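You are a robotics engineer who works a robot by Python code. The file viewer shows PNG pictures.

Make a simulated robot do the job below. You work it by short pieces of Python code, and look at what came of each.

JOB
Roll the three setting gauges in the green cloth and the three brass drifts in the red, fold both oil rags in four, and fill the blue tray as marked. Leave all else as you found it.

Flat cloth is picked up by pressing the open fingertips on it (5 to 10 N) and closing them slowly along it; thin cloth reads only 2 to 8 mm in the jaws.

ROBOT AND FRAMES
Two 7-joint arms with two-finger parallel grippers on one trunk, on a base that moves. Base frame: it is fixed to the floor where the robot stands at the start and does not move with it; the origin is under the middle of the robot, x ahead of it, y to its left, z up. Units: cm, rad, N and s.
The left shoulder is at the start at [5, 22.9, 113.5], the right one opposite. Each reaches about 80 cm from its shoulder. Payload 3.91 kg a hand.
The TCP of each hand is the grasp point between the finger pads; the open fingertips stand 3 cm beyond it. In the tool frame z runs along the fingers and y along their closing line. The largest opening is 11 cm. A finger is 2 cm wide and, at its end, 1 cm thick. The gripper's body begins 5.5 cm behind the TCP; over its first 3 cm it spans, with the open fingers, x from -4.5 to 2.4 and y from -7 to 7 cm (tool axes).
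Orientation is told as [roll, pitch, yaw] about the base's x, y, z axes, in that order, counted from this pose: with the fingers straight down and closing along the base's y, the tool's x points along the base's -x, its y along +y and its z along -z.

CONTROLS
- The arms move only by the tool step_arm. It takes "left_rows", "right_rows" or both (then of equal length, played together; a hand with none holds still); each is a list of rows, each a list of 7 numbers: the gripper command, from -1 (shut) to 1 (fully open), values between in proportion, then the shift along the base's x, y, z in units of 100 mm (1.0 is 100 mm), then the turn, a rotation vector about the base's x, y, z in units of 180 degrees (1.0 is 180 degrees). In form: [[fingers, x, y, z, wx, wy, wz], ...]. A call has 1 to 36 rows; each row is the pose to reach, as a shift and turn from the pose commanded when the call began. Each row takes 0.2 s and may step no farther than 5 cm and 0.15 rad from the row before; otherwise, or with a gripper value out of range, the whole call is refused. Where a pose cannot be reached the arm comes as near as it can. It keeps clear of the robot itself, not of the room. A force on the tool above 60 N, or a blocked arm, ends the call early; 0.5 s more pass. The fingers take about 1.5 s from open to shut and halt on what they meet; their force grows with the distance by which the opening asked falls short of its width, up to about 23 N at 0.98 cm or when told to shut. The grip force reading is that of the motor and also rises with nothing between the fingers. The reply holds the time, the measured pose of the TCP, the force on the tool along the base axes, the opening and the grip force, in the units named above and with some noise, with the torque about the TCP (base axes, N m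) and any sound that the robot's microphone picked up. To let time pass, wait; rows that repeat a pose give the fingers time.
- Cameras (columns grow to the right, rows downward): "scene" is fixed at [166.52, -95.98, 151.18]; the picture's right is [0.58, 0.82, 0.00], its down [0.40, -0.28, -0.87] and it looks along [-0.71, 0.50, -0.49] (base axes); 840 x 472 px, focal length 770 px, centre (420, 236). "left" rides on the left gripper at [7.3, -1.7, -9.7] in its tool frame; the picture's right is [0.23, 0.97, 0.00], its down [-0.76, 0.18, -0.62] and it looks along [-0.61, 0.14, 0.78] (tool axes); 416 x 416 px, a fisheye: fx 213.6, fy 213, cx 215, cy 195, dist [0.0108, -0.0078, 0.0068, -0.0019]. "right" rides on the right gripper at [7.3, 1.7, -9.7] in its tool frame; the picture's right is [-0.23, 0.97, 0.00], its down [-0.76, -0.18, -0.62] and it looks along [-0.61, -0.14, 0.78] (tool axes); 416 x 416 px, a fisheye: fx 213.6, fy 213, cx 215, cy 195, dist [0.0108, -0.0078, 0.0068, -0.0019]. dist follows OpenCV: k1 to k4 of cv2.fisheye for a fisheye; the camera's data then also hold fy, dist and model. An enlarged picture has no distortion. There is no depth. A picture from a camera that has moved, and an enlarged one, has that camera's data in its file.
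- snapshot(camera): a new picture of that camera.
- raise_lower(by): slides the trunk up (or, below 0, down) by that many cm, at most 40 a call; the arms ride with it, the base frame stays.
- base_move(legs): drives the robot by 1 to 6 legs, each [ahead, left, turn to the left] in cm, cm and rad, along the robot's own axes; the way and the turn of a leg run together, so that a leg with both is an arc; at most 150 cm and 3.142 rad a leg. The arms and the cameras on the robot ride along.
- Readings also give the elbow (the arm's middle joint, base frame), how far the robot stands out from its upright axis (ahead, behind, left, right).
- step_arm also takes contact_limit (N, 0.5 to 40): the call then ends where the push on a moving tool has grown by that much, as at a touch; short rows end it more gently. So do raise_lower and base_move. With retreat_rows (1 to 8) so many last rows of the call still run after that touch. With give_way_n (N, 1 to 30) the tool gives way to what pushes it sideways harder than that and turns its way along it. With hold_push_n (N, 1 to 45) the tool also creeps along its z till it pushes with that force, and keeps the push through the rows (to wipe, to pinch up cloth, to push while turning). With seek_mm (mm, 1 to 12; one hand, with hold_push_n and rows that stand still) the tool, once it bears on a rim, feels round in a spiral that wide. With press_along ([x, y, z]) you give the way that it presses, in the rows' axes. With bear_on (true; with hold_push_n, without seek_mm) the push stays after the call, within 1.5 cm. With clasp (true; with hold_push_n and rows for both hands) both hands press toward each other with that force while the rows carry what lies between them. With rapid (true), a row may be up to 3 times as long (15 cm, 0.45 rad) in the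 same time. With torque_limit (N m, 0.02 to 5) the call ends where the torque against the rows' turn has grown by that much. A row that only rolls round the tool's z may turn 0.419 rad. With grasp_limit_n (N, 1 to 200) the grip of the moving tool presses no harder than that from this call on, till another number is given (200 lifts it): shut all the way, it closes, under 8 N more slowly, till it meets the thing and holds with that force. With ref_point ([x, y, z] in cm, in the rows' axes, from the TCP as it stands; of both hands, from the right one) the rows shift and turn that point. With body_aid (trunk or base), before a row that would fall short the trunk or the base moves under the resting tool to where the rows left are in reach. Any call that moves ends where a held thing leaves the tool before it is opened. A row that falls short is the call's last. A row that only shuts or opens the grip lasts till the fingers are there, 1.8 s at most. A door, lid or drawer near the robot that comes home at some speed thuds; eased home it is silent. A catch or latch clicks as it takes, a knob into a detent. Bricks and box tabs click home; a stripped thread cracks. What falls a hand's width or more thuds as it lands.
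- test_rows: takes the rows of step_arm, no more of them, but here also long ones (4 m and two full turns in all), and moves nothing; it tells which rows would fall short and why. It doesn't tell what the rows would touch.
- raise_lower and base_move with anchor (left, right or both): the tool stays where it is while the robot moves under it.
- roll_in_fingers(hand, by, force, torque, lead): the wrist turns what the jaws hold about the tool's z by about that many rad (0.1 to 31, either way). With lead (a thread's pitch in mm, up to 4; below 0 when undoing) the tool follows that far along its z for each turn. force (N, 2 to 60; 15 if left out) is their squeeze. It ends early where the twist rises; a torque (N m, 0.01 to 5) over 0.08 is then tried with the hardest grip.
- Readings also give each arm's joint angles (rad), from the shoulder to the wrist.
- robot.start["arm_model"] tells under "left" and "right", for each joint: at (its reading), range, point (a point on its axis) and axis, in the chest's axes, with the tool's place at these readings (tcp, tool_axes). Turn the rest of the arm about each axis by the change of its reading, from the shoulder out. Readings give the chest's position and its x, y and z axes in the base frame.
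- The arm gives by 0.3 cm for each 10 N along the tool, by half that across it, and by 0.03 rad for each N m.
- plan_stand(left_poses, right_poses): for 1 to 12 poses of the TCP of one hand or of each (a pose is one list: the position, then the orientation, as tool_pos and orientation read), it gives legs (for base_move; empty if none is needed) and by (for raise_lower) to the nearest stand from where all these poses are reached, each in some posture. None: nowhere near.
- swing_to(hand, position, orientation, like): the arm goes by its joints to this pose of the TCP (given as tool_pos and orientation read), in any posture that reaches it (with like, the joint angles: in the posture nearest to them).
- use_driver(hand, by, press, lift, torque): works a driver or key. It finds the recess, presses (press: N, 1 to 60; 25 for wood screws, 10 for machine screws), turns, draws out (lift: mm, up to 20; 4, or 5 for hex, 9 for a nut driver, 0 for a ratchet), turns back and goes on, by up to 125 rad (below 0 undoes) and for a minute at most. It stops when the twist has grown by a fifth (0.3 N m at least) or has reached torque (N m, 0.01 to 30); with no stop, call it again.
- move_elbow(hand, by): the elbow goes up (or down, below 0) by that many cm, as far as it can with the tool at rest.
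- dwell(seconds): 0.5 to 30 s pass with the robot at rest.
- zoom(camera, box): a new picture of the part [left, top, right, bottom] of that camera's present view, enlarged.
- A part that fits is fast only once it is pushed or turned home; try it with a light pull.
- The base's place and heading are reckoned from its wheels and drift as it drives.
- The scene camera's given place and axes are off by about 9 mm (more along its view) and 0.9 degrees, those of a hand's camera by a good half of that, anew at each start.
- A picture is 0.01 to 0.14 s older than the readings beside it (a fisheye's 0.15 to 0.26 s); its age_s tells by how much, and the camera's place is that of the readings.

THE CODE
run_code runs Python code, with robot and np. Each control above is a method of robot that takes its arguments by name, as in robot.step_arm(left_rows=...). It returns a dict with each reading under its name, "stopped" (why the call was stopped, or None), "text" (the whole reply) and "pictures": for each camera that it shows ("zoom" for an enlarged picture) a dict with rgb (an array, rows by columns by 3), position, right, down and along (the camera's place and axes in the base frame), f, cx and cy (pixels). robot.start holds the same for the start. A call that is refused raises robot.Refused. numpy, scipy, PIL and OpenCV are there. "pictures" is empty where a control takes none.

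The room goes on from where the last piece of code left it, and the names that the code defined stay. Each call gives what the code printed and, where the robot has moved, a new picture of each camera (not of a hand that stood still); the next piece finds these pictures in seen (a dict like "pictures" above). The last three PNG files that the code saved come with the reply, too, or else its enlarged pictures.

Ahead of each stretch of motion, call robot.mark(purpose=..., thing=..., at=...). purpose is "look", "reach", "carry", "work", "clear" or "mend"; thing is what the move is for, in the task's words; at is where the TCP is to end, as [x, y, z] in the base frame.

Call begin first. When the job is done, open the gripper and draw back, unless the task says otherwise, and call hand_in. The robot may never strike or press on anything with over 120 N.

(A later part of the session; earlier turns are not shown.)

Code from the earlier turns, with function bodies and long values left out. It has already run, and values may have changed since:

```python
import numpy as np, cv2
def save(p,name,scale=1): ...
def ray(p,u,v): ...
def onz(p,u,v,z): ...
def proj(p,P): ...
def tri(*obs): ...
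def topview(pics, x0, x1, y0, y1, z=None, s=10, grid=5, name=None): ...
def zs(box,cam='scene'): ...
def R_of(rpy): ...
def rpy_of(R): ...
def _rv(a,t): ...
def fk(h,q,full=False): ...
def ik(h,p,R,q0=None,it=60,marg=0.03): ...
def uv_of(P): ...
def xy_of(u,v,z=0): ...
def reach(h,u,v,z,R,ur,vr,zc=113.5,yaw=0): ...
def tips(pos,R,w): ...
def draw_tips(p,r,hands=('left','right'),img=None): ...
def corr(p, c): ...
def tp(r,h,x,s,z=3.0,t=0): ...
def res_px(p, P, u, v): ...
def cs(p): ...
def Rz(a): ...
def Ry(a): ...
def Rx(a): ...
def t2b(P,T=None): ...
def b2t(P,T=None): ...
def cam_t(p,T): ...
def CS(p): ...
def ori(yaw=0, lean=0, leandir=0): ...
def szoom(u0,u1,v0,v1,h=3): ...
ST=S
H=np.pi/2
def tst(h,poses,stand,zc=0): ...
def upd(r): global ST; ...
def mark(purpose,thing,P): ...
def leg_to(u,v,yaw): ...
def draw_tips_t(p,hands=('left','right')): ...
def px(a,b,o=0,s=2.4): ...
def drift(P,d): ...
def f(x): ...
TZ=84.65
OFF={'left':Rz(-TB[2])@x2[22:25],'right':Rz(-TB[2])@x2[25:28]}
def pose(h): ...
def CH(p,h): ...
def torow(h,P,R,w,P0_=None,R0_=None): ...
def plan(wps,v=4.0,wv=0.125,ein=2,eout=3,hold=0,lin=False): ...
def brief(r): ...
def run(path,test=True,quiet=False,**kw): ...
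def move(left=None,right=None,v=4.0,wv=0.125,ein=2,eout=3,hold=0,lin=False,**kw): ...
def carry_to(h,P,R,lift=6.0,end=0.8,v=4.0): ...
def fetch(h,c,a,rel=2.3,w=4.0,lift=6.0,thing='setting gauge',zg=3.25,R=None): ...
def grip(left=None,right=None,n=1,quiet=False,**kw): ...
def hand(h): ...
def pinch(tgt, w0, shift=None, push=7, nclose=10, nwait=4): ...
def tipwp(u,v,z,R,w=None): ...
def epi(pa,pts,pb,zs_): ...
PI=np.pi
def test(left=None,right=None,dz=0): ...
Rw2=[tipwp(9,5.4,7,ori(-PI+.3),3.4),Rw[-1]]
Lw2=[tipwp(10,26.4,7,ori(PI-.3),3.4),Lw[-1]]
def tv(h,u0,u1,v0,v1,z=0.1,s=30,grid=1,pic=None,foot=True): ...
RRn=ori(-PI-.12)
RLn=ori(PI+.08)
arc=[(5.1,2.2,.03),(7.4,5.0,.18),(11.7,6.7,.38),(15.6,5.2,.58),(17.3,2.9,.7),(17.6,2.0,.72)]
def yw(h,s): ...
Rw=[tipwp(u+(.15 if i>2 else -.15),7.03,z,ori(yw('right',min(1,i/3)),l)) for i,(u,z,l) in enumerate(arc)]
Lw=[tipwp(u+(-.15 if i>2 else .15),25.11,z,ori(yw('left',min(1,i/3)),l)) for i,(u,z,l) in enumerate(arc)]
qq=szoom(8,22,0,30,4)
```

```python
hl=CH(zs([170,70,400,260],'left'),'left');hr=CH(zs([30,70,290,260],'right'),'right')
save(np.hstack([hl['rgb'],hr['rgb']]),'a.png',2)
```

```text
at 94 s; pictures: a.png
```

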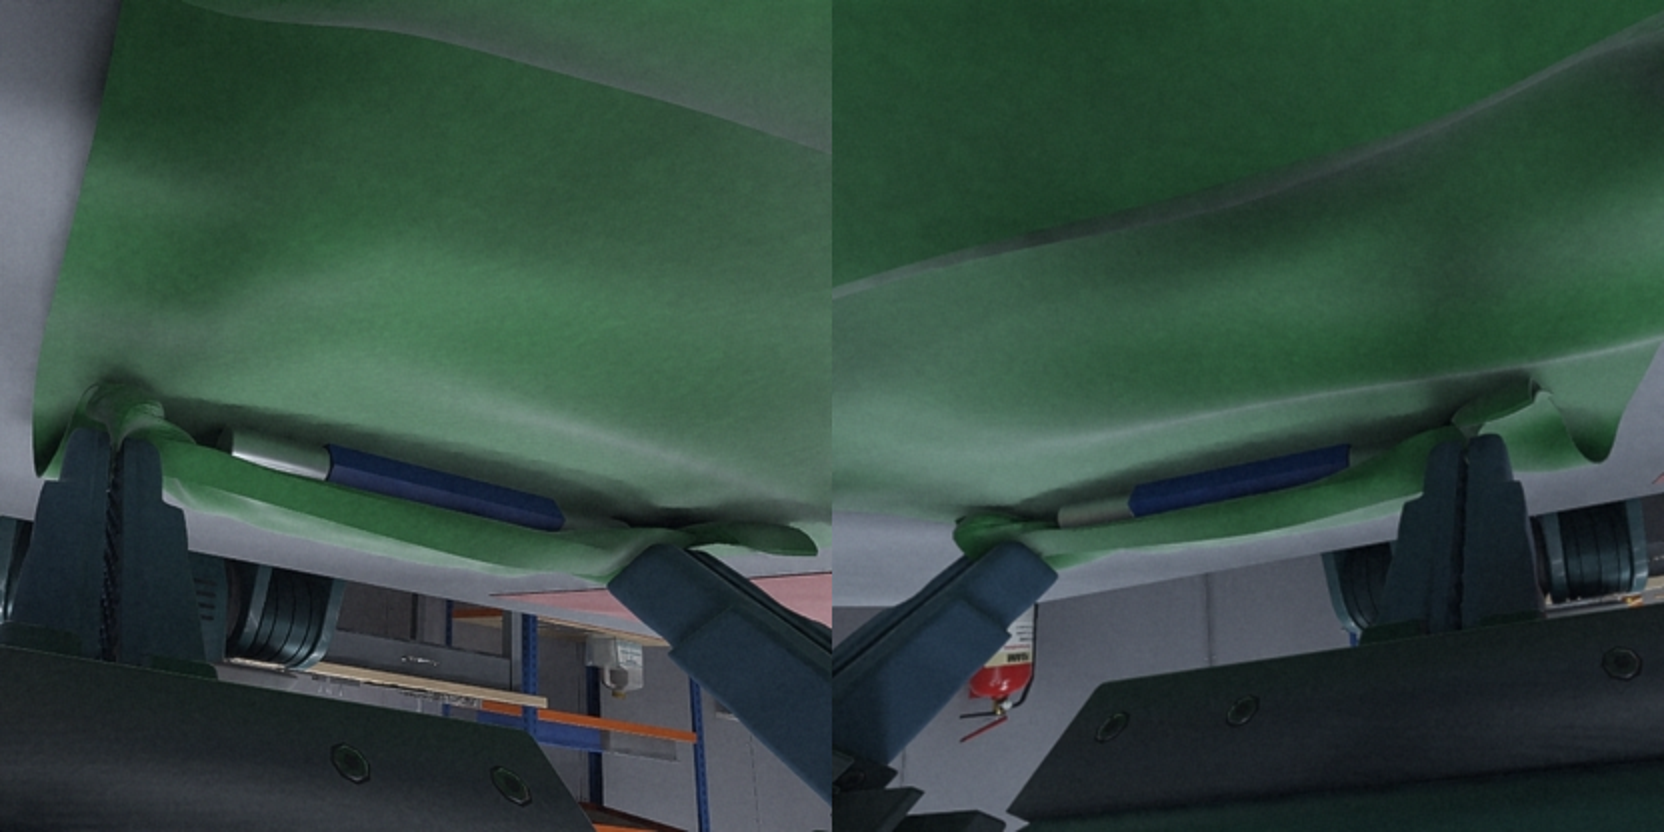

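```python
mark('clear','green cloth',(28,6,TZ+8))
grip(left=1.6,right=1.6,quiet=True)
Rw=[tipwp(19.8,6.8,3.0,ori(-PI,.68),2.2),tipwp(24,6.3,4.8,ori(-PI,.35),3.0),tipwp(27.5,6.0,5.0,ori(-PI,0),3.4)]
Lw=[tipwp(19.6,25.2,3.0,ori(PI,.68),2.2),tipwp(24,24.8,4.8,ori(PI,.35),3.0),tipwp(27.8,24.3,5.0,ori(PI,0),3.4)]
r=move(left=Lw,right=Rw,v=[1.5,2.5,2.5],hold=1)
qq=szoom(8,32,0,30,3);save(draw_tips_t(qq),'b.png')
save(np.hstack([tv('left',10,34,14,31,z=.3,s=25),tv('right',10,34,-1,16,z=.3,s=25)]),'c.png')
```

```text
stopped: None t 101.7
  left [27.87 24.34 92.65] rpy [-0.    0.    3.14] w 3.48 gf 0.0 F [-0.5, 0.1, 0.0] elb z 116.01
  right [27.51  5.94 92.63] rpy [-0.   -0.   -3.14] w 3.46 gf 0.1 F [0.1, 0.3, -0.5] elb z 120.31
  | left joints allow a turn about the tool's z of: [4.014, -1.92]
  | right joints allow a turn about the tool's z of: [1.92, -4.014]
at 102 s; pictures: scene, right, left, b.png, c.png
```

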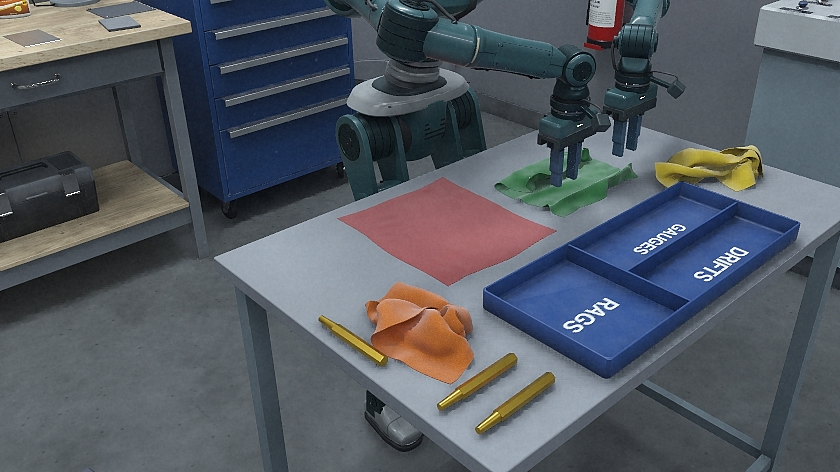

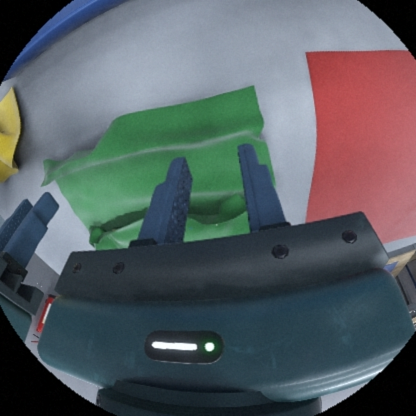

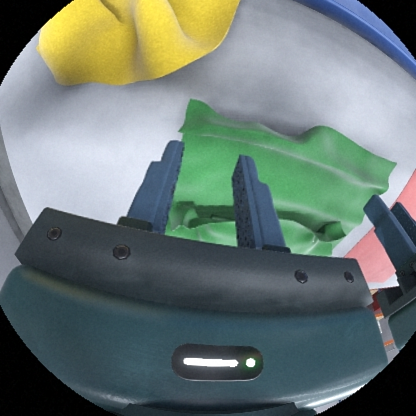

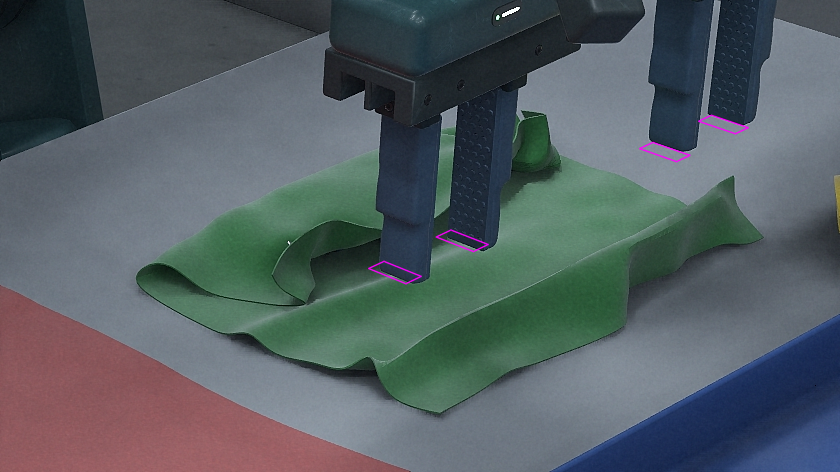

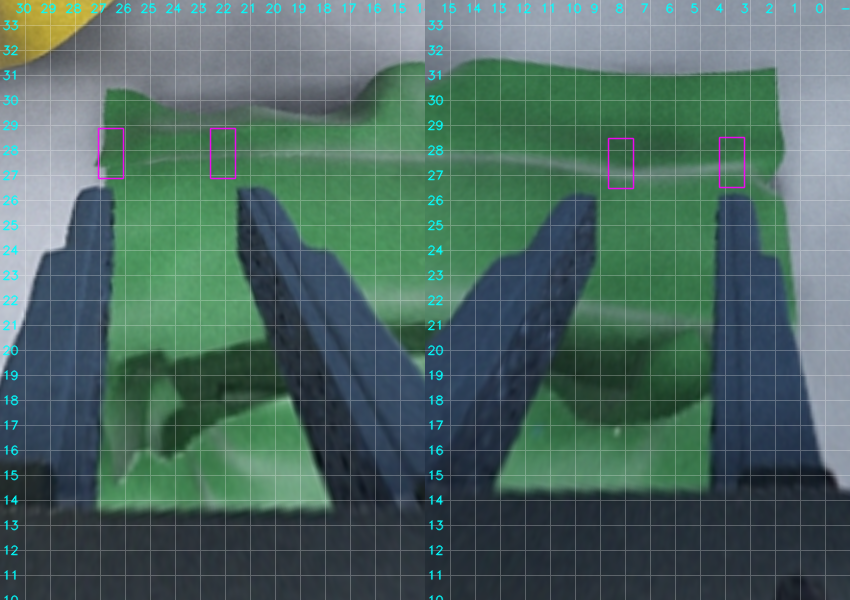

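```python
hl=CH(zs([160,170,370,270],'left'),'left');hr=CH(zs([80,170,280,260],'right'),'right')
save(np.hstack([hl['rgb'][90:330],hr['rgb'][90:330]]),'a.png',2)
hl2=CH(zs([165,80,330,180],'left'),'left');hr2=CH(zs([100,70,280,170],'right'),'right')
save(np.hstack([hl2['rgb'][60:360],hr2['rgb'][60:360]]),'c.png',2)
q1=szoom(11,20,0,12,3);q2=szoom(25,31,14,28,3);save(np.vstack([q1['rgb'],q2['rgb']]),'b.png')
HR=hand('right');c_=proj(HR,[16.9,8.1,TZ+.3]);print(c_,tri((qq,288,242),(HR,*c_)))
```

```text
[217.67 223.22] (array([18.41,  7.73, 86.54]), [0.08, 0.08])
at 102 s; pictures: a.png, c.png, b.png
```

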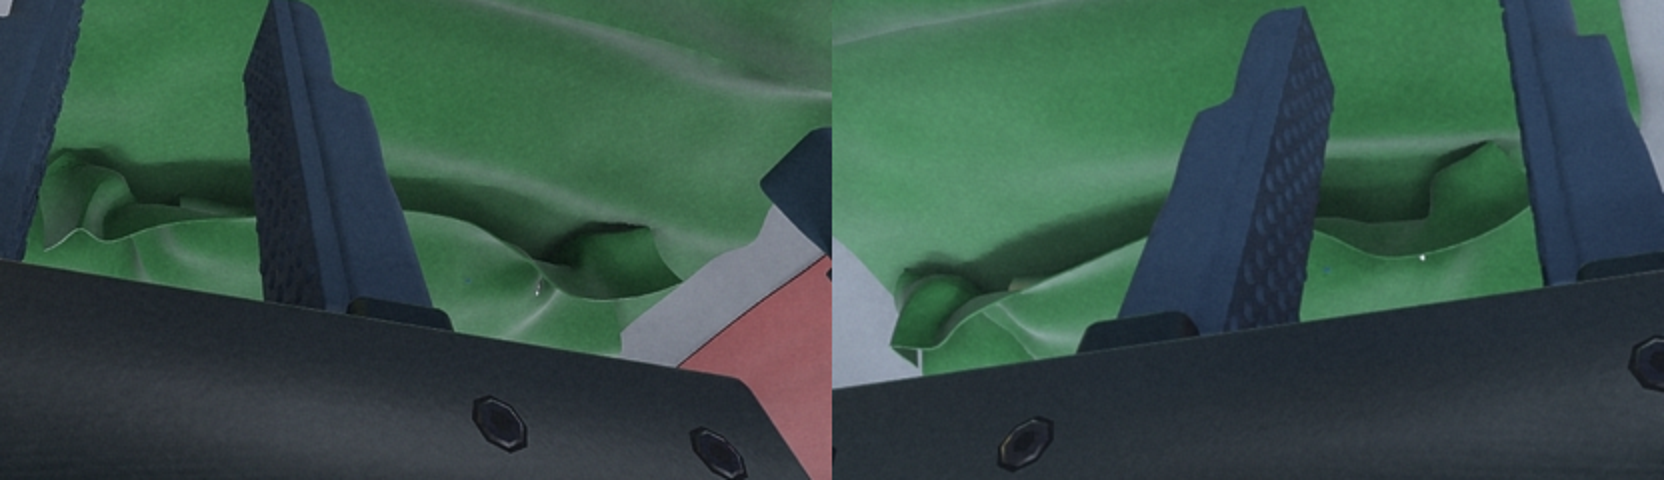

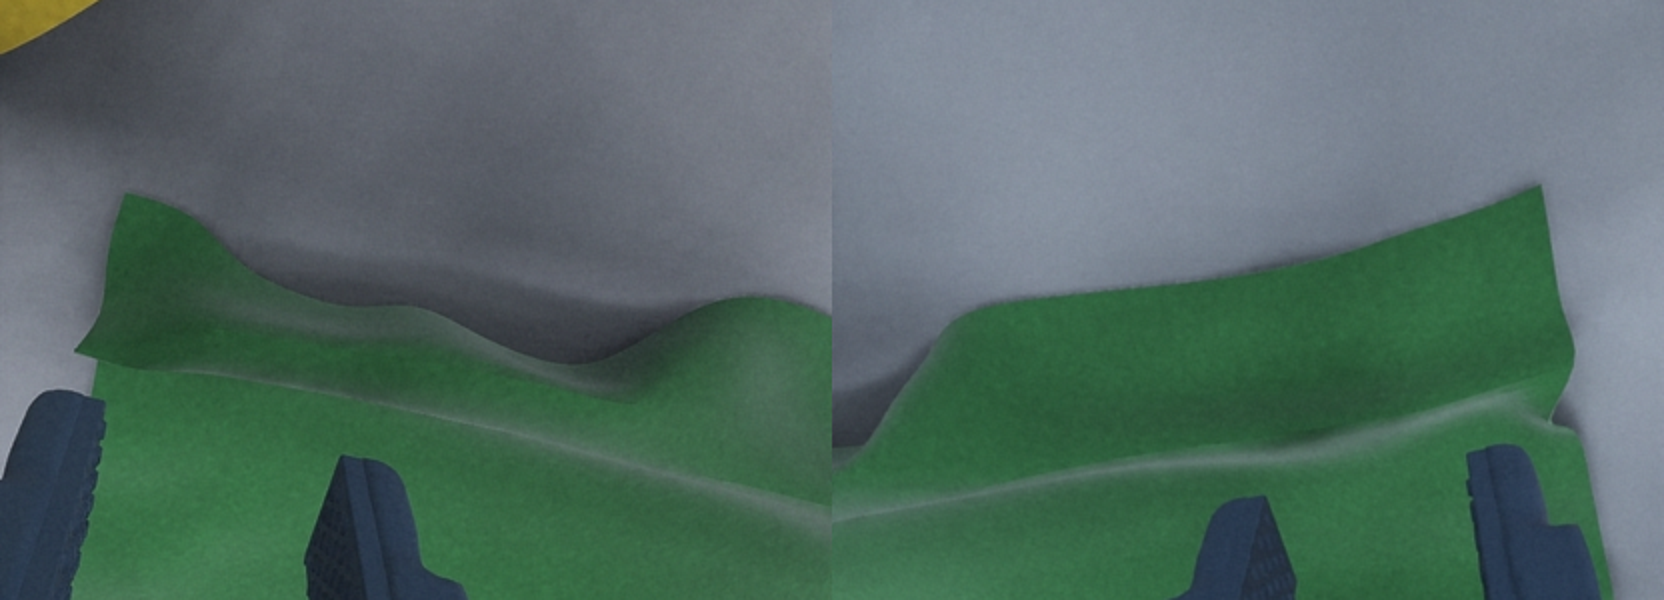

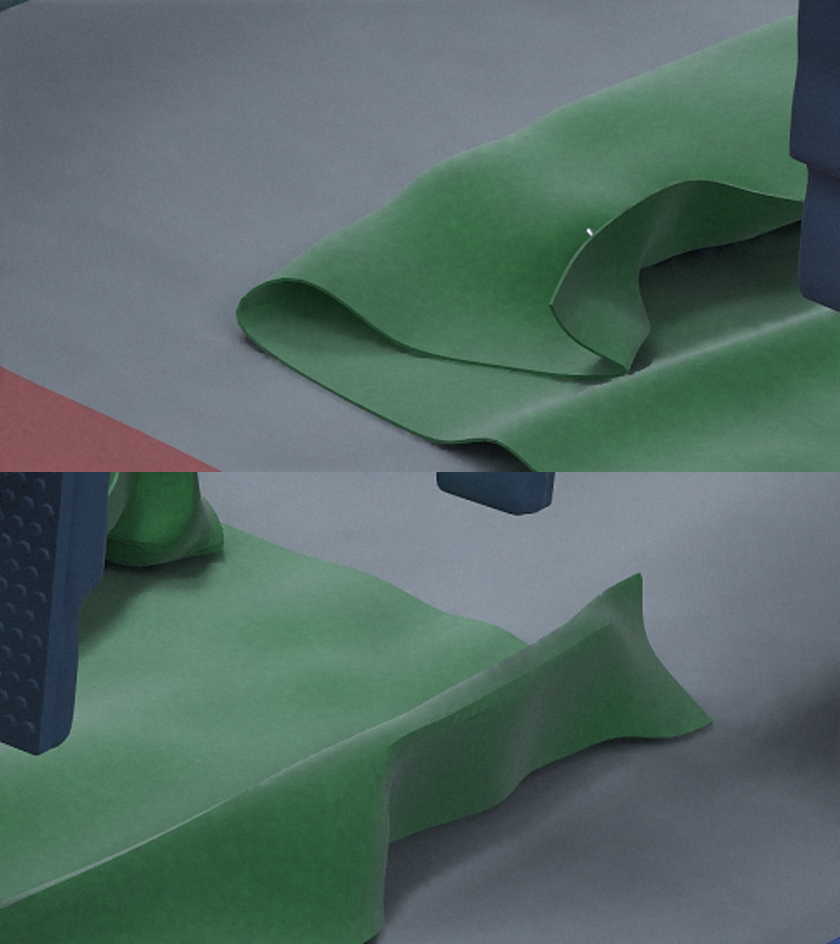

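```python
print('L corner',tri((q2,711,250),(hl2,62.5,156.5)),onz(q2,711,250,TZ+.1),onz(hl2,62.5,156.5,TZ+.1))
print('L crest end',tri((q2,640,101),(hl2,38,235.5)))
for pt in ((620,266),(530,300),(500,332),(392,366),(380,462)): print(pt,onz(q2,*pt,TZ+.1),onz(q2,*pt,TZ+.6))
for pt in ((200,235),(260,275),(330,303),(410,307),(500,345),(570,363),(700,305),(750,296)): print(pt,onz(hl2,pt[0]/2,pt[1]/2+60,TZ+.1),onz(hl2,pt[0]/2,pt[1]/2+60,TZ+1))
print('R corner',onz(qq,441,413,TZ+.1),onz(hr2,(1541-832)/2,185/2+60,TZ+.1),onz(hr2,(1280-832)/2,268/2+60,TZ+.1))
print('near fold',onz(q1,238,315,TZ+.8))
```

```text
L corner (array([30.47, 26.72, 84.82]), [0.13, 0.13]) [30.53 26.85 84.75] [30.34 26.68 84.75]
L crest end (array([28.41, 26.95, 87.19]), [0.1, 0.1])
(620, 266) [29.76 25.01 84.75] [30.34 24.08 85.25]
(530, 300) [29.47 22.54 84.75] [30.05 21.62 85.25]
(500, 332) [29.91 20.98 84.75] [30.49 20.08 85.25]
(392, 366) [29.4  18.33 84.75] [29.98 17.45 85.25]
(380, 462) [31.63 14.92 84.75] [32.2  14.06 85.25]
(200, 235) [29.96 25.23 84.75] [30.22 25.25 85.65]
(260, 275) [29.54 23.99 84.75] [29.81 24.07 85.65]
(330, 303) [29.35 22.56 84.75] [29.64 22.72 85.65]
(410, 307) [29.65 21.06 84.75] [29.92 21.3  85.65]
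(500, 345) [29.37 19.09 84.75] [29.65 19.43 85.65]
(570, 363) [29.36 17.59 84.75] [29.65 18.01 85.65]
(700, 305) [31.   15.74 84.75] [31.2  16.26 85.65]
(750, 296) [31.38 14.92 84.75] [31.56 15.48 85.65]
R corner [31.27  2.71 84.75] [31.21  1.89 84.75] [30.91  7.24 84.75]
near fold [14.69  1.79 85.45]
at 102 s; pictures: none, as the robot has not moved
```

```python
RRf=ori(-PI+.05);RLf=ori(PI-.15)
Rw=[tipwp(30.0,5.2,3.8,RRf,3.4),tipwp(30.75,4.8,2.2,RRf,3.4),tipwp(30.75,4.8,0.9,RRf,3.4)]
Lw=[tipwp(31.2,23.8,4.0,RLf,3.4),tipwp(31.2,23.7,2.2,RLf,3.4),tipwp(29.9,23.7,0.9,RLf,3.4)]
mark('reach','green cloth',Rw[-1][0])
r=move(left=Lw,right=Rw,v=[2,1.3,.8],hold=1)
qq=szoom(22,34,0,30,3);save(draw_tips_t(qq),'b.png')
save(np.hstack([tv('left',22,36,16,30),tv('right',22,36,-1,13)]),'c.png')
```

```text
stopped: None t 103.6
  left [29.93 23.65 88.5 ] rpy [ 0.   -0.01  2.99] w 3.48 gf 0.0 F [-0.6, -0.4, 0.4] elb z 114.31
  right [30.68  4.83 88.54] rpy [ 0.   -0.   -3.09] w 3.46 gf 0.0 F [0.4, 0.5, 0.0] elb z 117.99
  | left joints allow a turn about the tool's z of: [3.84, -2.618]
  | right joints allow a turn about the tool's z of: [2.094, -3.84]
at 104 s; pictures: scene, right, left, b.png, c.png
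```

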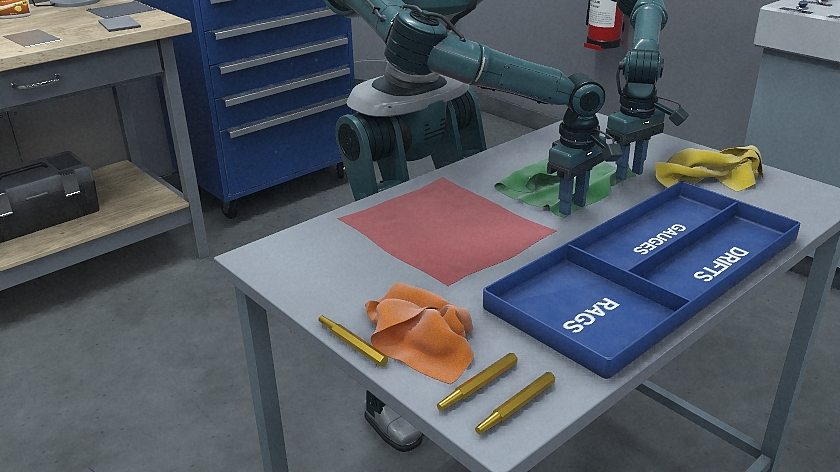

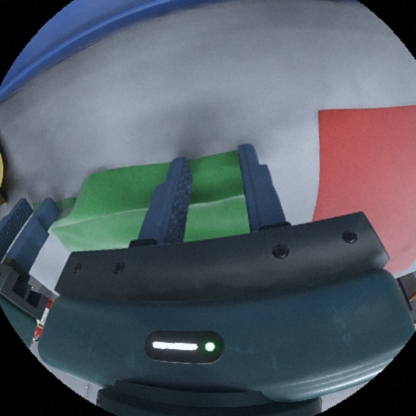

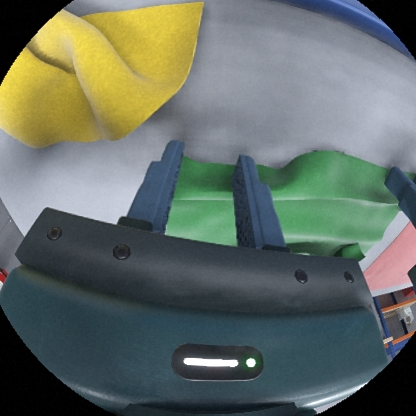

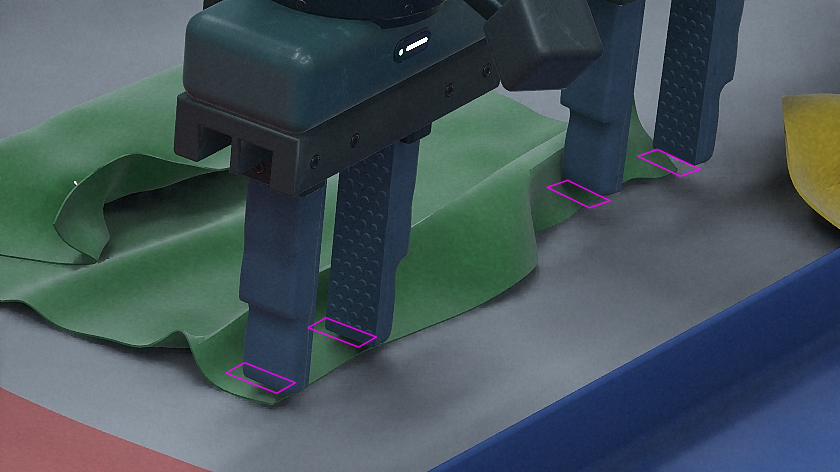

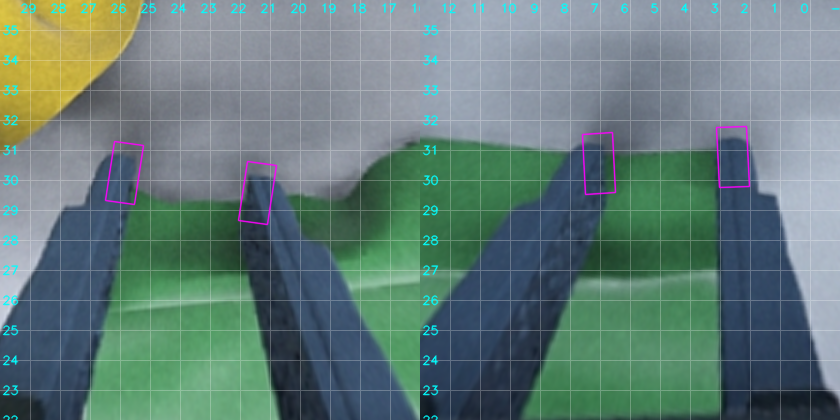

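```python
mark('work','green cloth',(30.4,5.6,TZ+3))
r=pinch({'right':(np.array([30.4,5.1,TZ+3.4]),RRf),'left':(np.array([29.15,23.45,TZ+3.4]),RLf)},3.4,shift={'left':(0,-.45,0),'right':(0,.45,0)},nclose=9,nwait=3)
qq=szoom(22,34,0,30,3);save(qq,'b.png')
save(np.hstack([tv('left',22,36,16,30),tv('right',22,36,-1,13)]),'c.png')
```

```text
stopped: None t 108.8
  left [29.17 22.93 87.53] rpy [0.01 0.01 2.99] w 0.22 gf 23.2 F [0.0, -2.2, 6.7] elb z 113.6
  right [30.42  5.64 87.97] rpy [-0.    0.01 -3.09] w 0.19 gf 22.9 F [-0.7, 2.1, 6.8] elb z 117.6
  | left joints allow a turn about the tool's z of: [3.84, -2.618]
  | right joints allow a turn about the tool's z of: [2.094, -3.84]
at 109 s; pictures: scene, right, left, b.png, c.png
```

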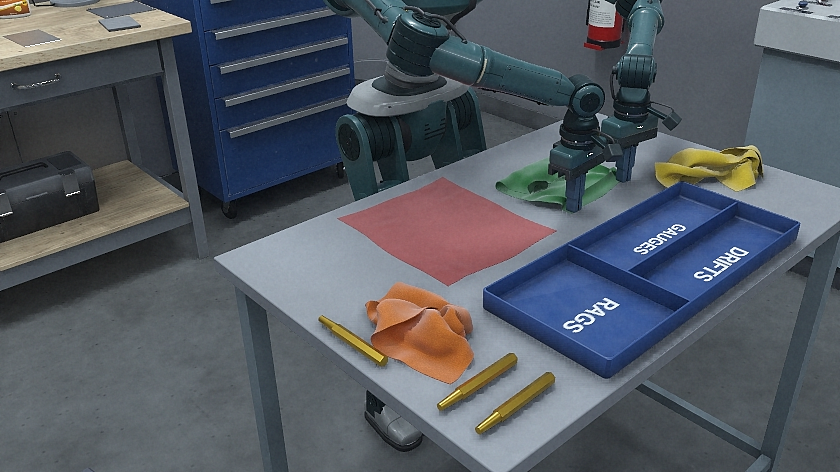

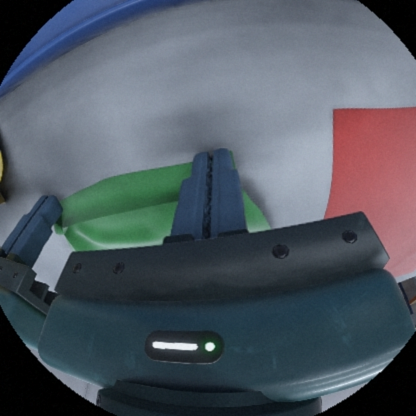

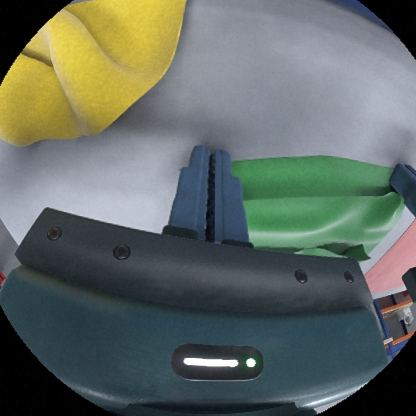

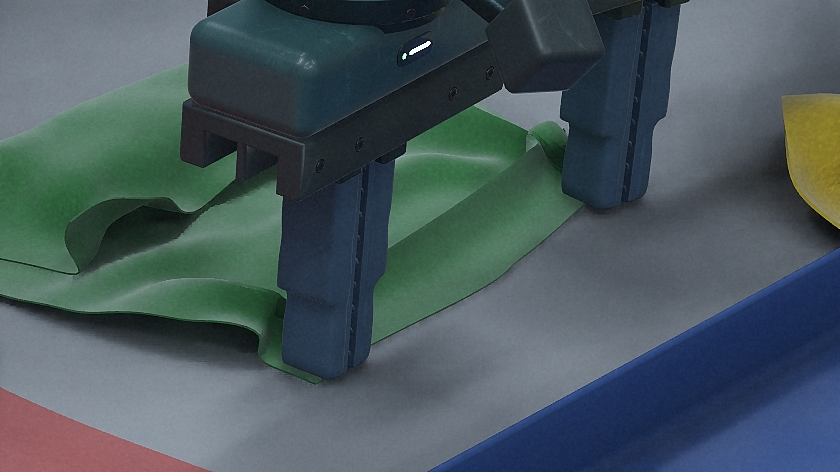

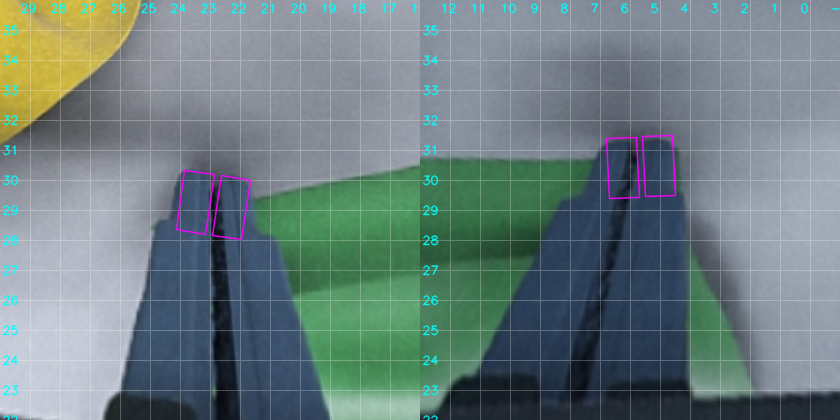

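```python
OFF['left']=OFF['left']+[0,0,0.2];OFF['right']=OFF['right']+[0,0,-0.15]
arcR=[(30.6,2.5,0),(28.2,7.6,-.08),(20.4,11.2,-.22),(13.6,8.4,-.38),(11.4,4.0,-.48),(11.5,1.5,-.5)]
arcL=[(30.2,2.7,0),(28.8,8.6,-.08),(20.4,12.6,-.22),(12.6,9.4,-.38),(9.9,4.2,-.48),(10.0,1.5,-.5)]
Rw=[tipwp(u,5.6,z,ori(-PI+.05*(1-min(1,i/2)),l)) for i,(u,z,l) in enumerate(arcR)]
Lw=[tipwp(u,22.95,z,ori(PI-.15*(1-min(1,i/2)),l)) for i,(u,z,l) in enumerate(arcL)]
print(test(Lw,Rw))
for l in (-.6,-.7,-.8):
    print(l,test(Lw[:-2]+[tipwp(9.9,22.95,4.2,ori(PI,l+.05)),tipwp(10,22.95,1.5,ori(PI,l))],Rw[:-2]+[tipwp(11.4,5.6,4.0,ori(PI,l+.05)),tipwp(11.5,5.6,1.5,ori(PI,l))]))
```

```text
every row is in reach
-0.6 every row is in reach
-0.7 every row is in reach
-0.8 left hand would fall short: row 11, 12, 13, 14 (row 11: the arm would meet the robot's body; short by 0.6 cm and 0.035 rad; no clear posture reaches the last pose from here; it does with the base -7.1 cm ahead and 7.1 to the left; it does with the tool turned by [-0.157, 0.175, -0.14] rad about the base axes; with body_aid the robot looks for a place from which the rows are in reach)
at 109 s; pictures: scene
```

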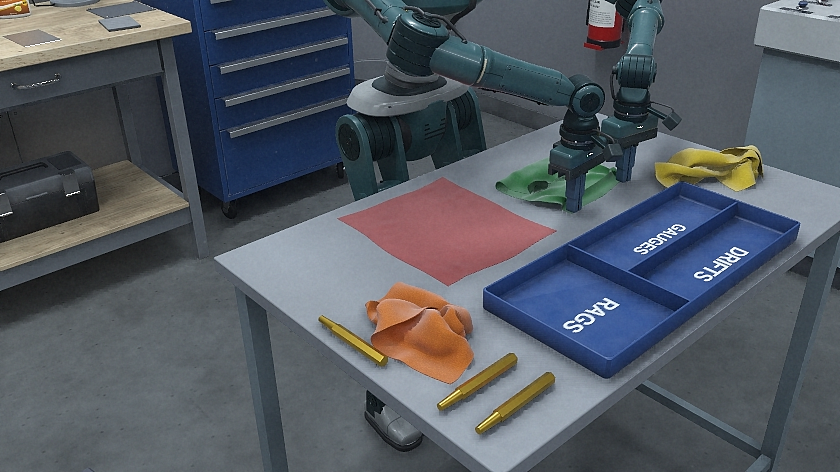

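```python
Rw=Rw[:-2]+[tipwp(11.4,5.6,3.8,ori(PI,-.6))];Lw=Lw[:-2]+[tipwp(9.9,22.95,4.0,ori(PI,-.6))]
mark('work','green cloth',Rw[-1][0])
r=move(left=Lw,right=Rw,v=[1.6,2.4,2.6,2.4,1.6],wv=0.08,hold=1)
qq=szoom(6,24,0,30,4);save(qq,'b.png')
save(np.hstack([tv('left',6,26,14,30,z=1.5,s=26),tv('right',6,26,-1,15,z=1.5,s=26)]),'c.png')
```

```text
stopped: None t 113.1
  left [ 8.22 22.87 90.77] rpy [ 0.    0.59 -3.14] w 0.22 gf 22.8 F [0.9, -5.0, 0.5] elb z 113.01
  right [ 9.63  5.73 90.61] rpy [-0.01  0.59 -3.14] w 0.19 gf 22.9 F [-0.5, 4.9, -0.5] elb z 115.72
  | left joints allow a turn about the tool's z of: [5.76, -0.873]
  | right joints allow a turn about the tool's z of: [1.047, -5.76]
at 113 s; pictures: scene, right, left, b.png, c.png
```

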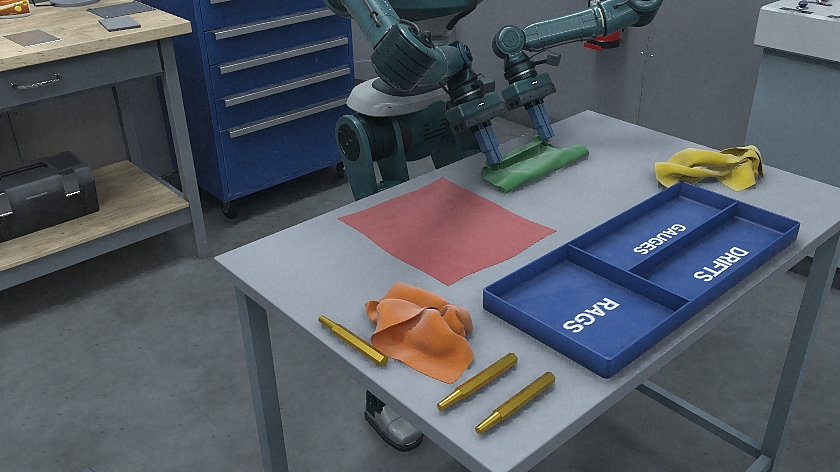

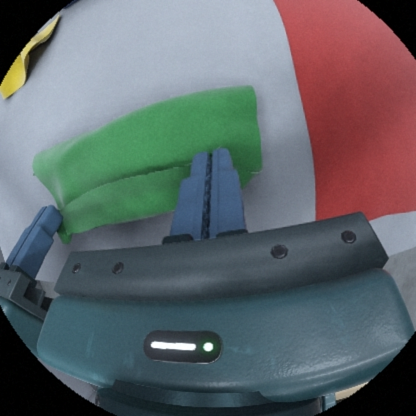

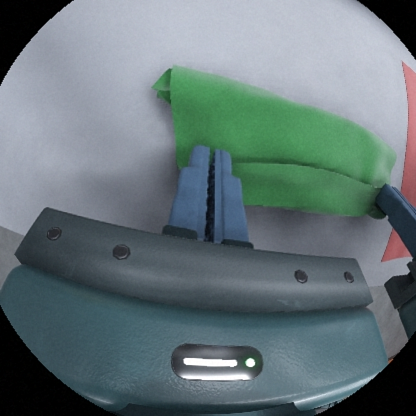

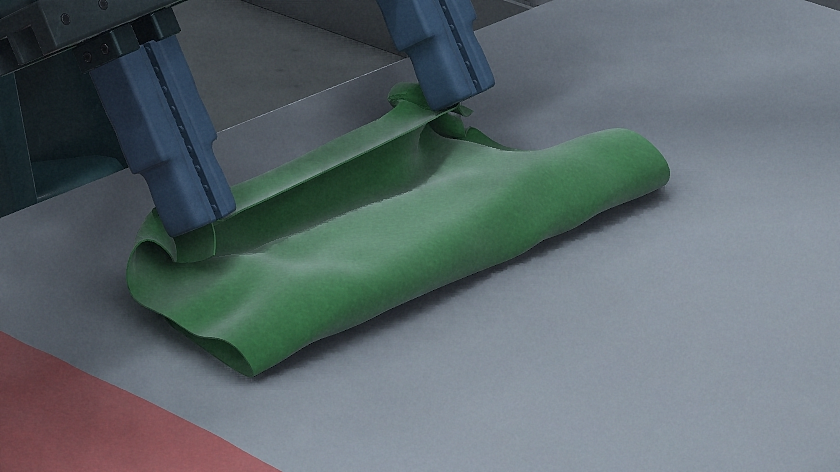

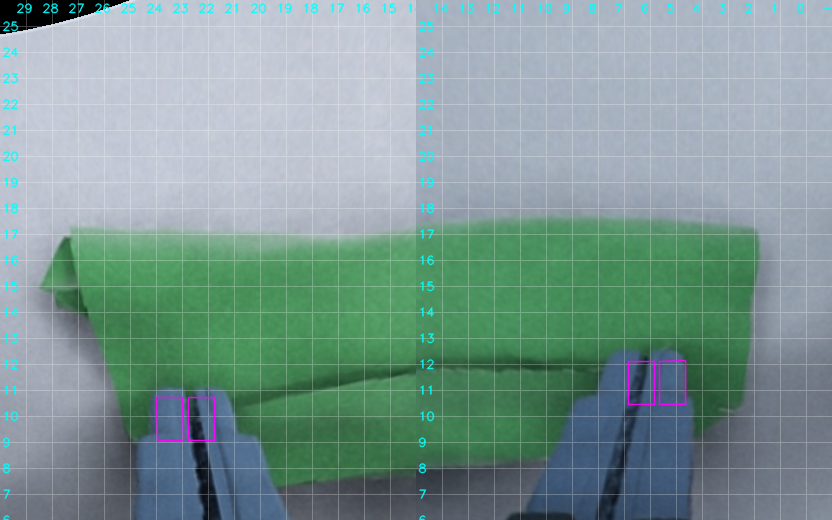

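```python
Rw=[tipwp(8.2,5.8,3.6,ori(PI,-.5)),tipwp(6.0,5.8,1.5,ori(PI,-.38))];Lw=[tipwp(7.2,22.8,3.7,ori(PI,-.45)),tipwp(5.2,22.8,1.5,ori(PI,-.33))]
print(test(Lw,Rw))
mark('work','green cloth',Rw[-1][0])
r=move(left=Lw,right=Rw,v=[1.2,1.0],wv=0.08,hold=1)
qq=szoom(2,20,0,30,4);save(qq,'b.png')
save(np.hstack([tv('left',0,20,14,30,z=1.5,s=26),tv('right',0,20,-1,15,z=1.5,s=26)]),'c.png')
```

```text
every row is in reach
stopped: None t 115.0
  left [ 4.15 22.79 89.01] rpy [-0.    0.33  3.14] w 0.19 gf 23.3 F [0.4, -4.6, 0.4] elb z 111.91
  right [ 4.91  5.72 88.87] rpy [ 0.    0.38 -3.14] w 0.19 gf 22.6 F [-0.4, 4.9, -0.2] elb z 114.01
  | left joints allow a turn about the tool's z of: [2.967, -1.222]
  | right joints allow a turn about the tool's z of: [1.222, -5.76]
at 115 s; pictures: scene, right, left, b.png, c.png
```

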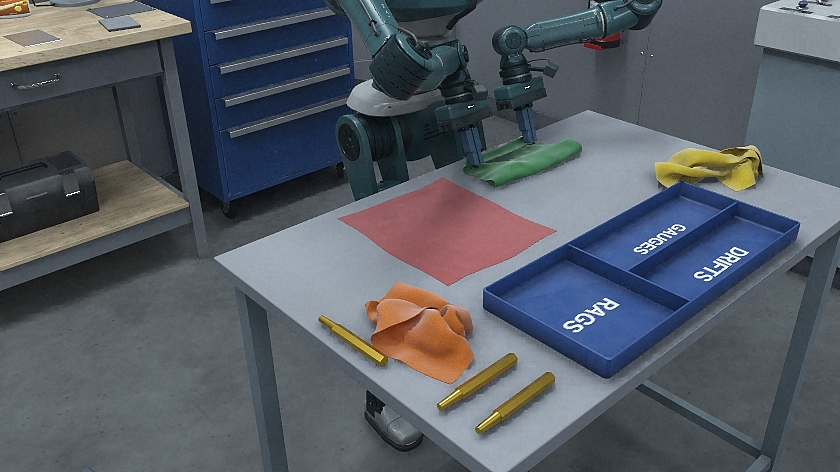

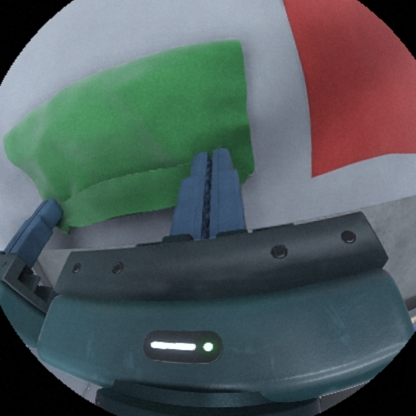

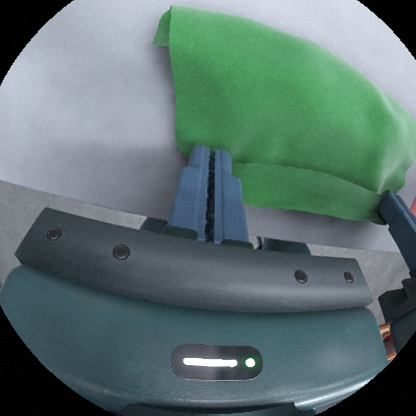

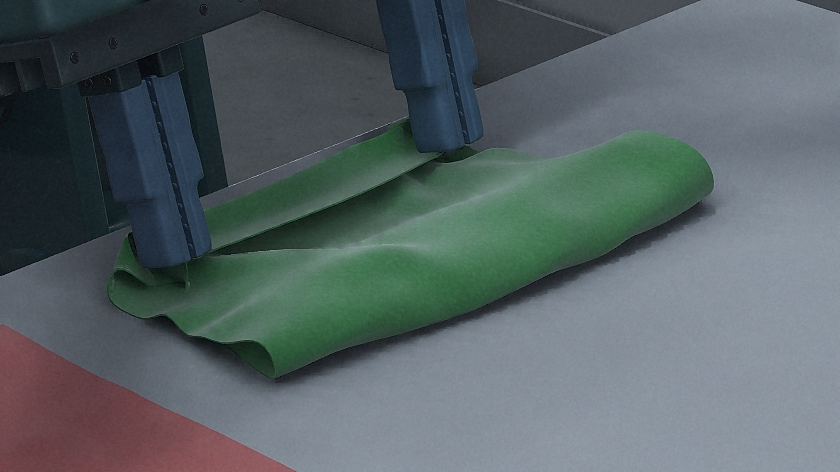

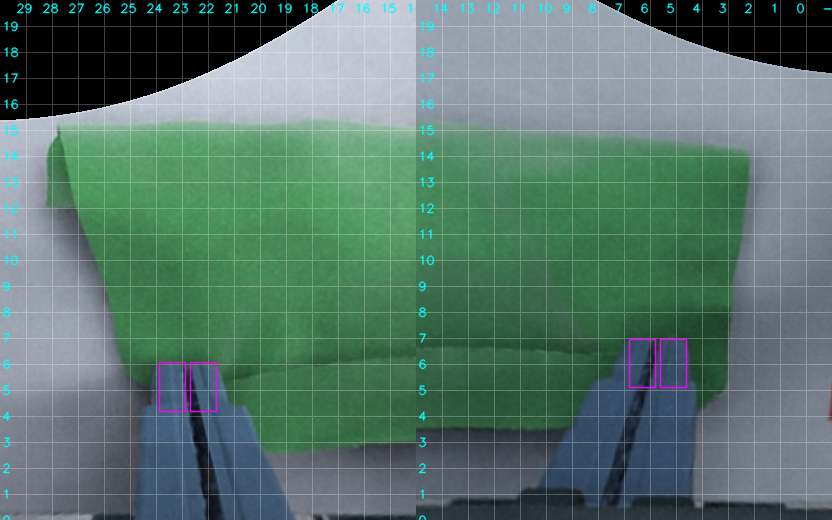

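```python
mark('clear','green cloth',(7,5.8,TZ+6))
r=move(left=[tipwp(4.9,22.5,2.4,ori(PI,-.33))],right=[tipwp(5.6,6.1,2.4,ori(PI,-.38))],v=1,quiet=True,ein=1,eout=1)
grip(left=2.0,right=2.0,quiet=True)
Rw=[tipwp(6.2,6.2,3.6,ori(PI,-.3),2.6),tipwp(8.3,6.3,4.2,ori(PI,-.15),3.2)];Lw=[tipwp(5.5,22.9,3.6,ori(PI,-.28),2.6),tipwp(7.8,23.2,4.2,ori(PI,-.15),3.2)]
r=move(left=Lw,right=Rw,v=[1.2,1.2],wv=0.08,hold=1)
qq=szoom(0,17,0,30,3);save(qq,'b.png')
save(np.hstack([tv('left',0,20,14,30,z=1.,s=26),tv('right',0,20,-1,15,z=1.,s=26)]),'c.png')
q1=szoom(1,16,1,10,3);save(q1,'a.png')
```

```text
stopped: None t 118.9
  left [ 7.31 23.2  91.79] rpy [0.   0.15 3.14] w 3.02 gf 0.1 F [-0.4, -0.3, 0.2] elb z 116.0
  right [ 7.9   6.28 91.8 ] rpy [0.   0.15 3.14] w 3.1 gf 0.0 F [0.0, 0.4, -0.5] elb z 117.69
  | left joints allow a turn about the tool's z of: [5.411, -1.745]
  | right joints allow a turn about the tool's z of: [1.571, -5.411]
at 119 s; pictures: scene, right, left, b.png, c.png, a.png
```

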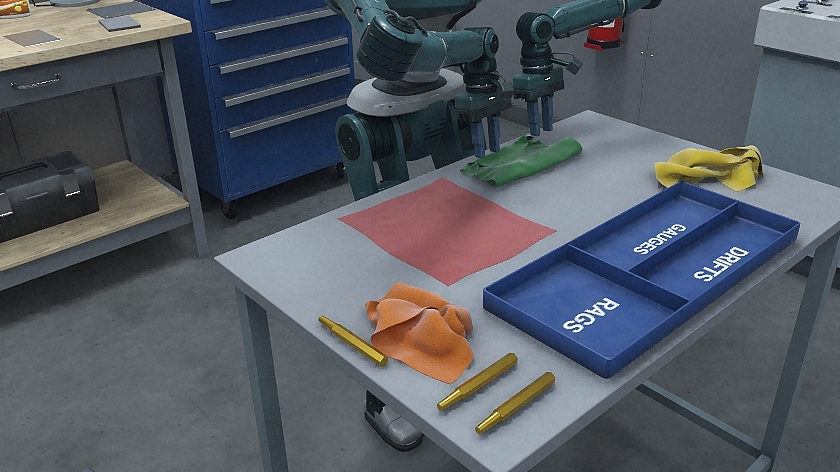

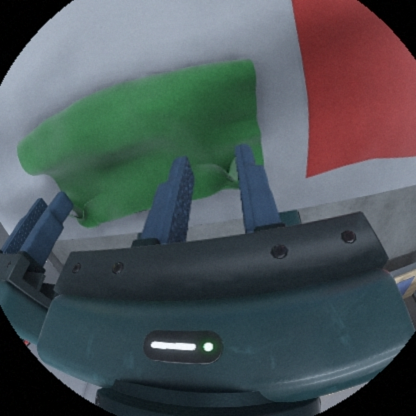

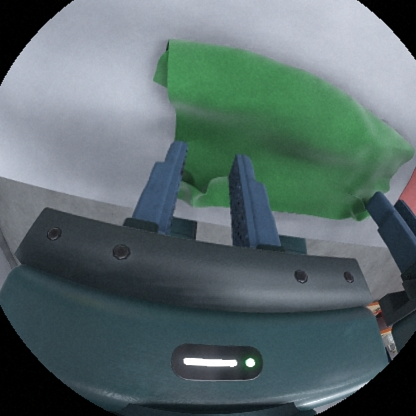

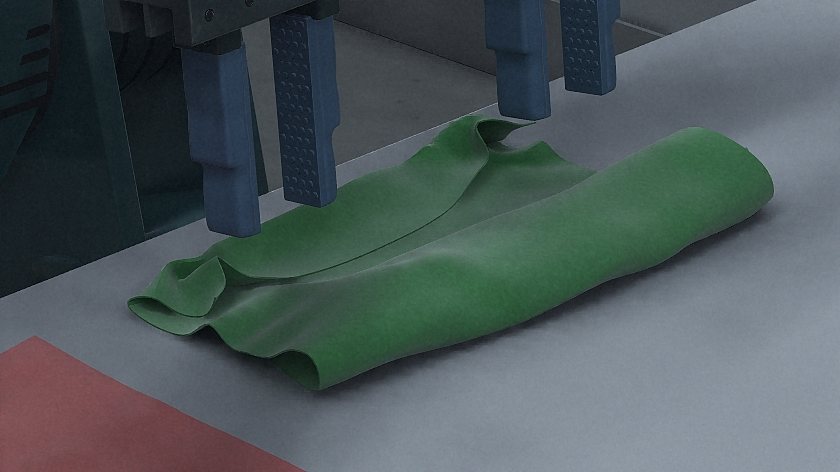

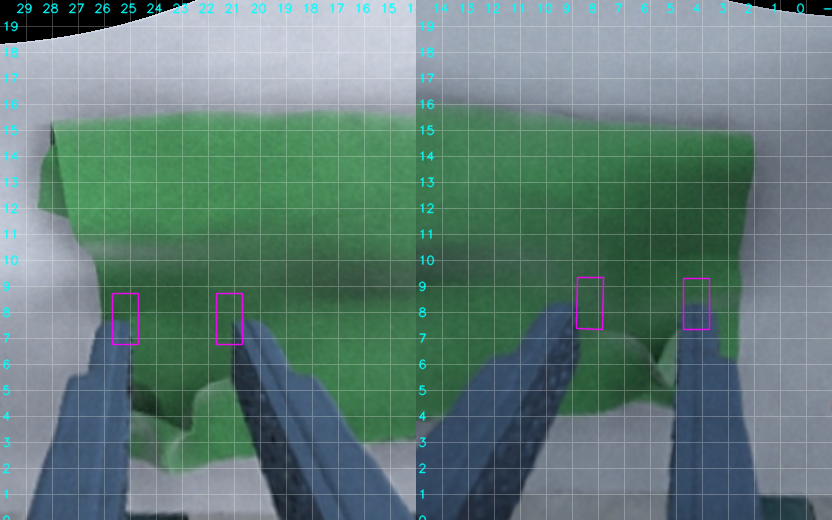

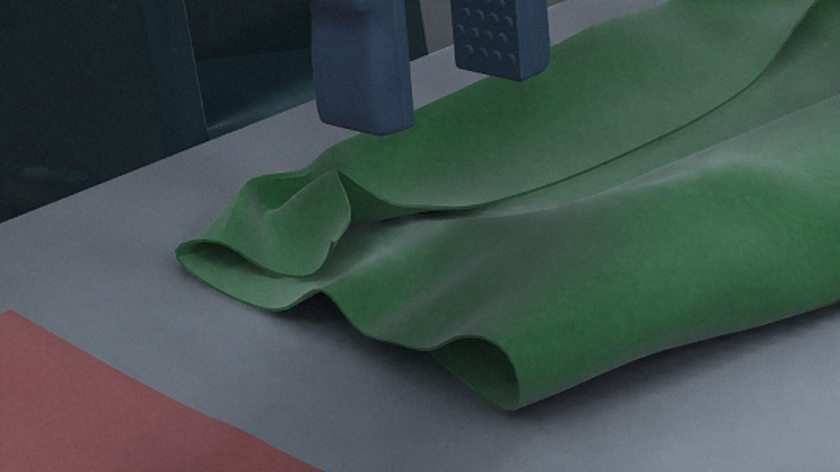

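```python
for pt in ((300,277),(350,261),(400,238),(440,213)): print('hem edge',pt,onz(qq,*pt,TZ+.4))
for pt in ((300,208),(350,183),(400,165)): print('fold',pt,onz(qq,*pt,TZ+.9))
for pt in ((420,353),(520,323),(620,275)): print('far',pt,onz(qq,*pt,TZ+.5))
for pt in ((420,245),(500,213),(580,178)): print('near shoulder',pt,onz(qq,*pt,TZ+2.0))
hl=CH(zs([150,20,416,240],'left'),'left');hr=CH(zs([10,40,280,240],'right'),'right')
def enh(im):
    g=np.asarray(im)[...,1].astype(np.uint8); return cv2.cvtColor(cv2.createCLAHE(4,(4,4)).apply(cv2.GaussianBlur(g,(0,0),1.0)),cv2.COLOR_GRAY2RGB)
save(np.hstack([enh(topview(hl,0,18,10,30,z=TZ+.5,s=30,grid=2)),enh(topview(hr,0,18,0,20,z=TZ+.5,s=30,grid=2))]),'c.png')
```

```text
hem edge (300, 277) [ 7.19  9.27 85.05]
hem edge (350, 261) [ 7.5  11.8  85.05]
hem edge (400, 238) [ 7.35 14.88 85.05]
hem edge (440, 213) [ 6.79 17.89 85.05]
fold (300, 208) [ 3.31 13.34 85.55]
fold (350, 183) [ 2.96 16.66 85.55]
fold (400, 165) [ 3.1  19.53 85.55]
far (420, 353) [15.21  7.34 85.15]
far (520, 323) [16.04 12.06 85.15]
far (620, 275) [15.82 18.24 85.15]
near shoulder (420, 245) [10.74 12.19 86.65]
near shoulder (500, 213) [10.83 16.77 86.65]
near shoulder (580, 178) [10.73 21.74 86.65]
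at 119 s; pictures: c.png
```

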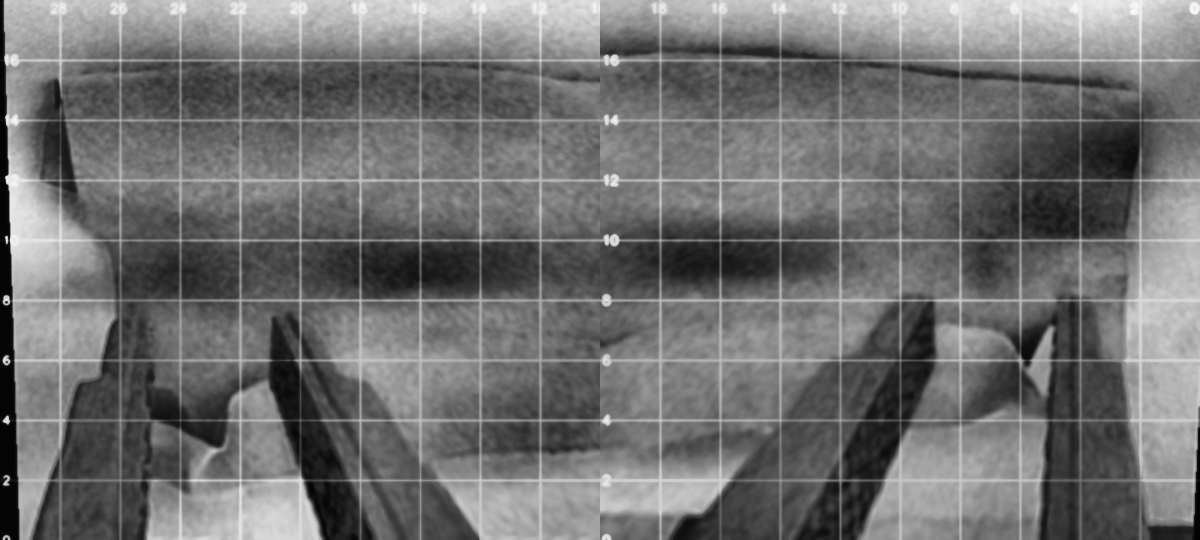

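```python
Rw=[tipwp(8.2,9.5,4.4,ori(-PI+.7,-.08),2.2),tipwp(7.9,14.8,3.2,ori(-H),1.2),tipwp(7.9,15,1.5,ori(-H),1.2)]
Lw=[tipwp(11,34,6.5,ori(PI,-.08),3.4),tipwp(15,42,8,ori(PI),3.4),tipwp(15,42.5,8,ori(PI),3.4)]
print(test(Lw+[Lw[-1]],Rw+[tipwp(3.5,15,0.2,ori(-H),10)]))
mark('mend','green cloth',Rw[-1][0])
r=move(left=Lw,right=Rw,v=[3,3,1.5],hold=1)
qq=szoom(0,17,0,30,3);save(draw_tips_t(qq),'b.png')
save(enh(tv('right',0,18,8,28,z=.4)),'c.png')
```

```text
every row is in reach
stopped: None t 122.8
  left [15.02 42.46 95.68] rpy [-0.    0.    3.14] w 3.32 gf 0.2 F [-0.2, -0.4, 0.1] elb z 123.09
  right [ 7.89 14.98 89.18] rpy [-0.    0.   -1.57] w 1.38 gf 0.0 F [0.0, 0.4, -0.3] elb z 120.3
  | left joints allow a turn about the tool's z of: [3.84, -1.92]
  | right joints allow a turn about the tool's z of: [3.142, -3.316]
at 123 s; pictures: scene, right, left, b.png, c.png
```

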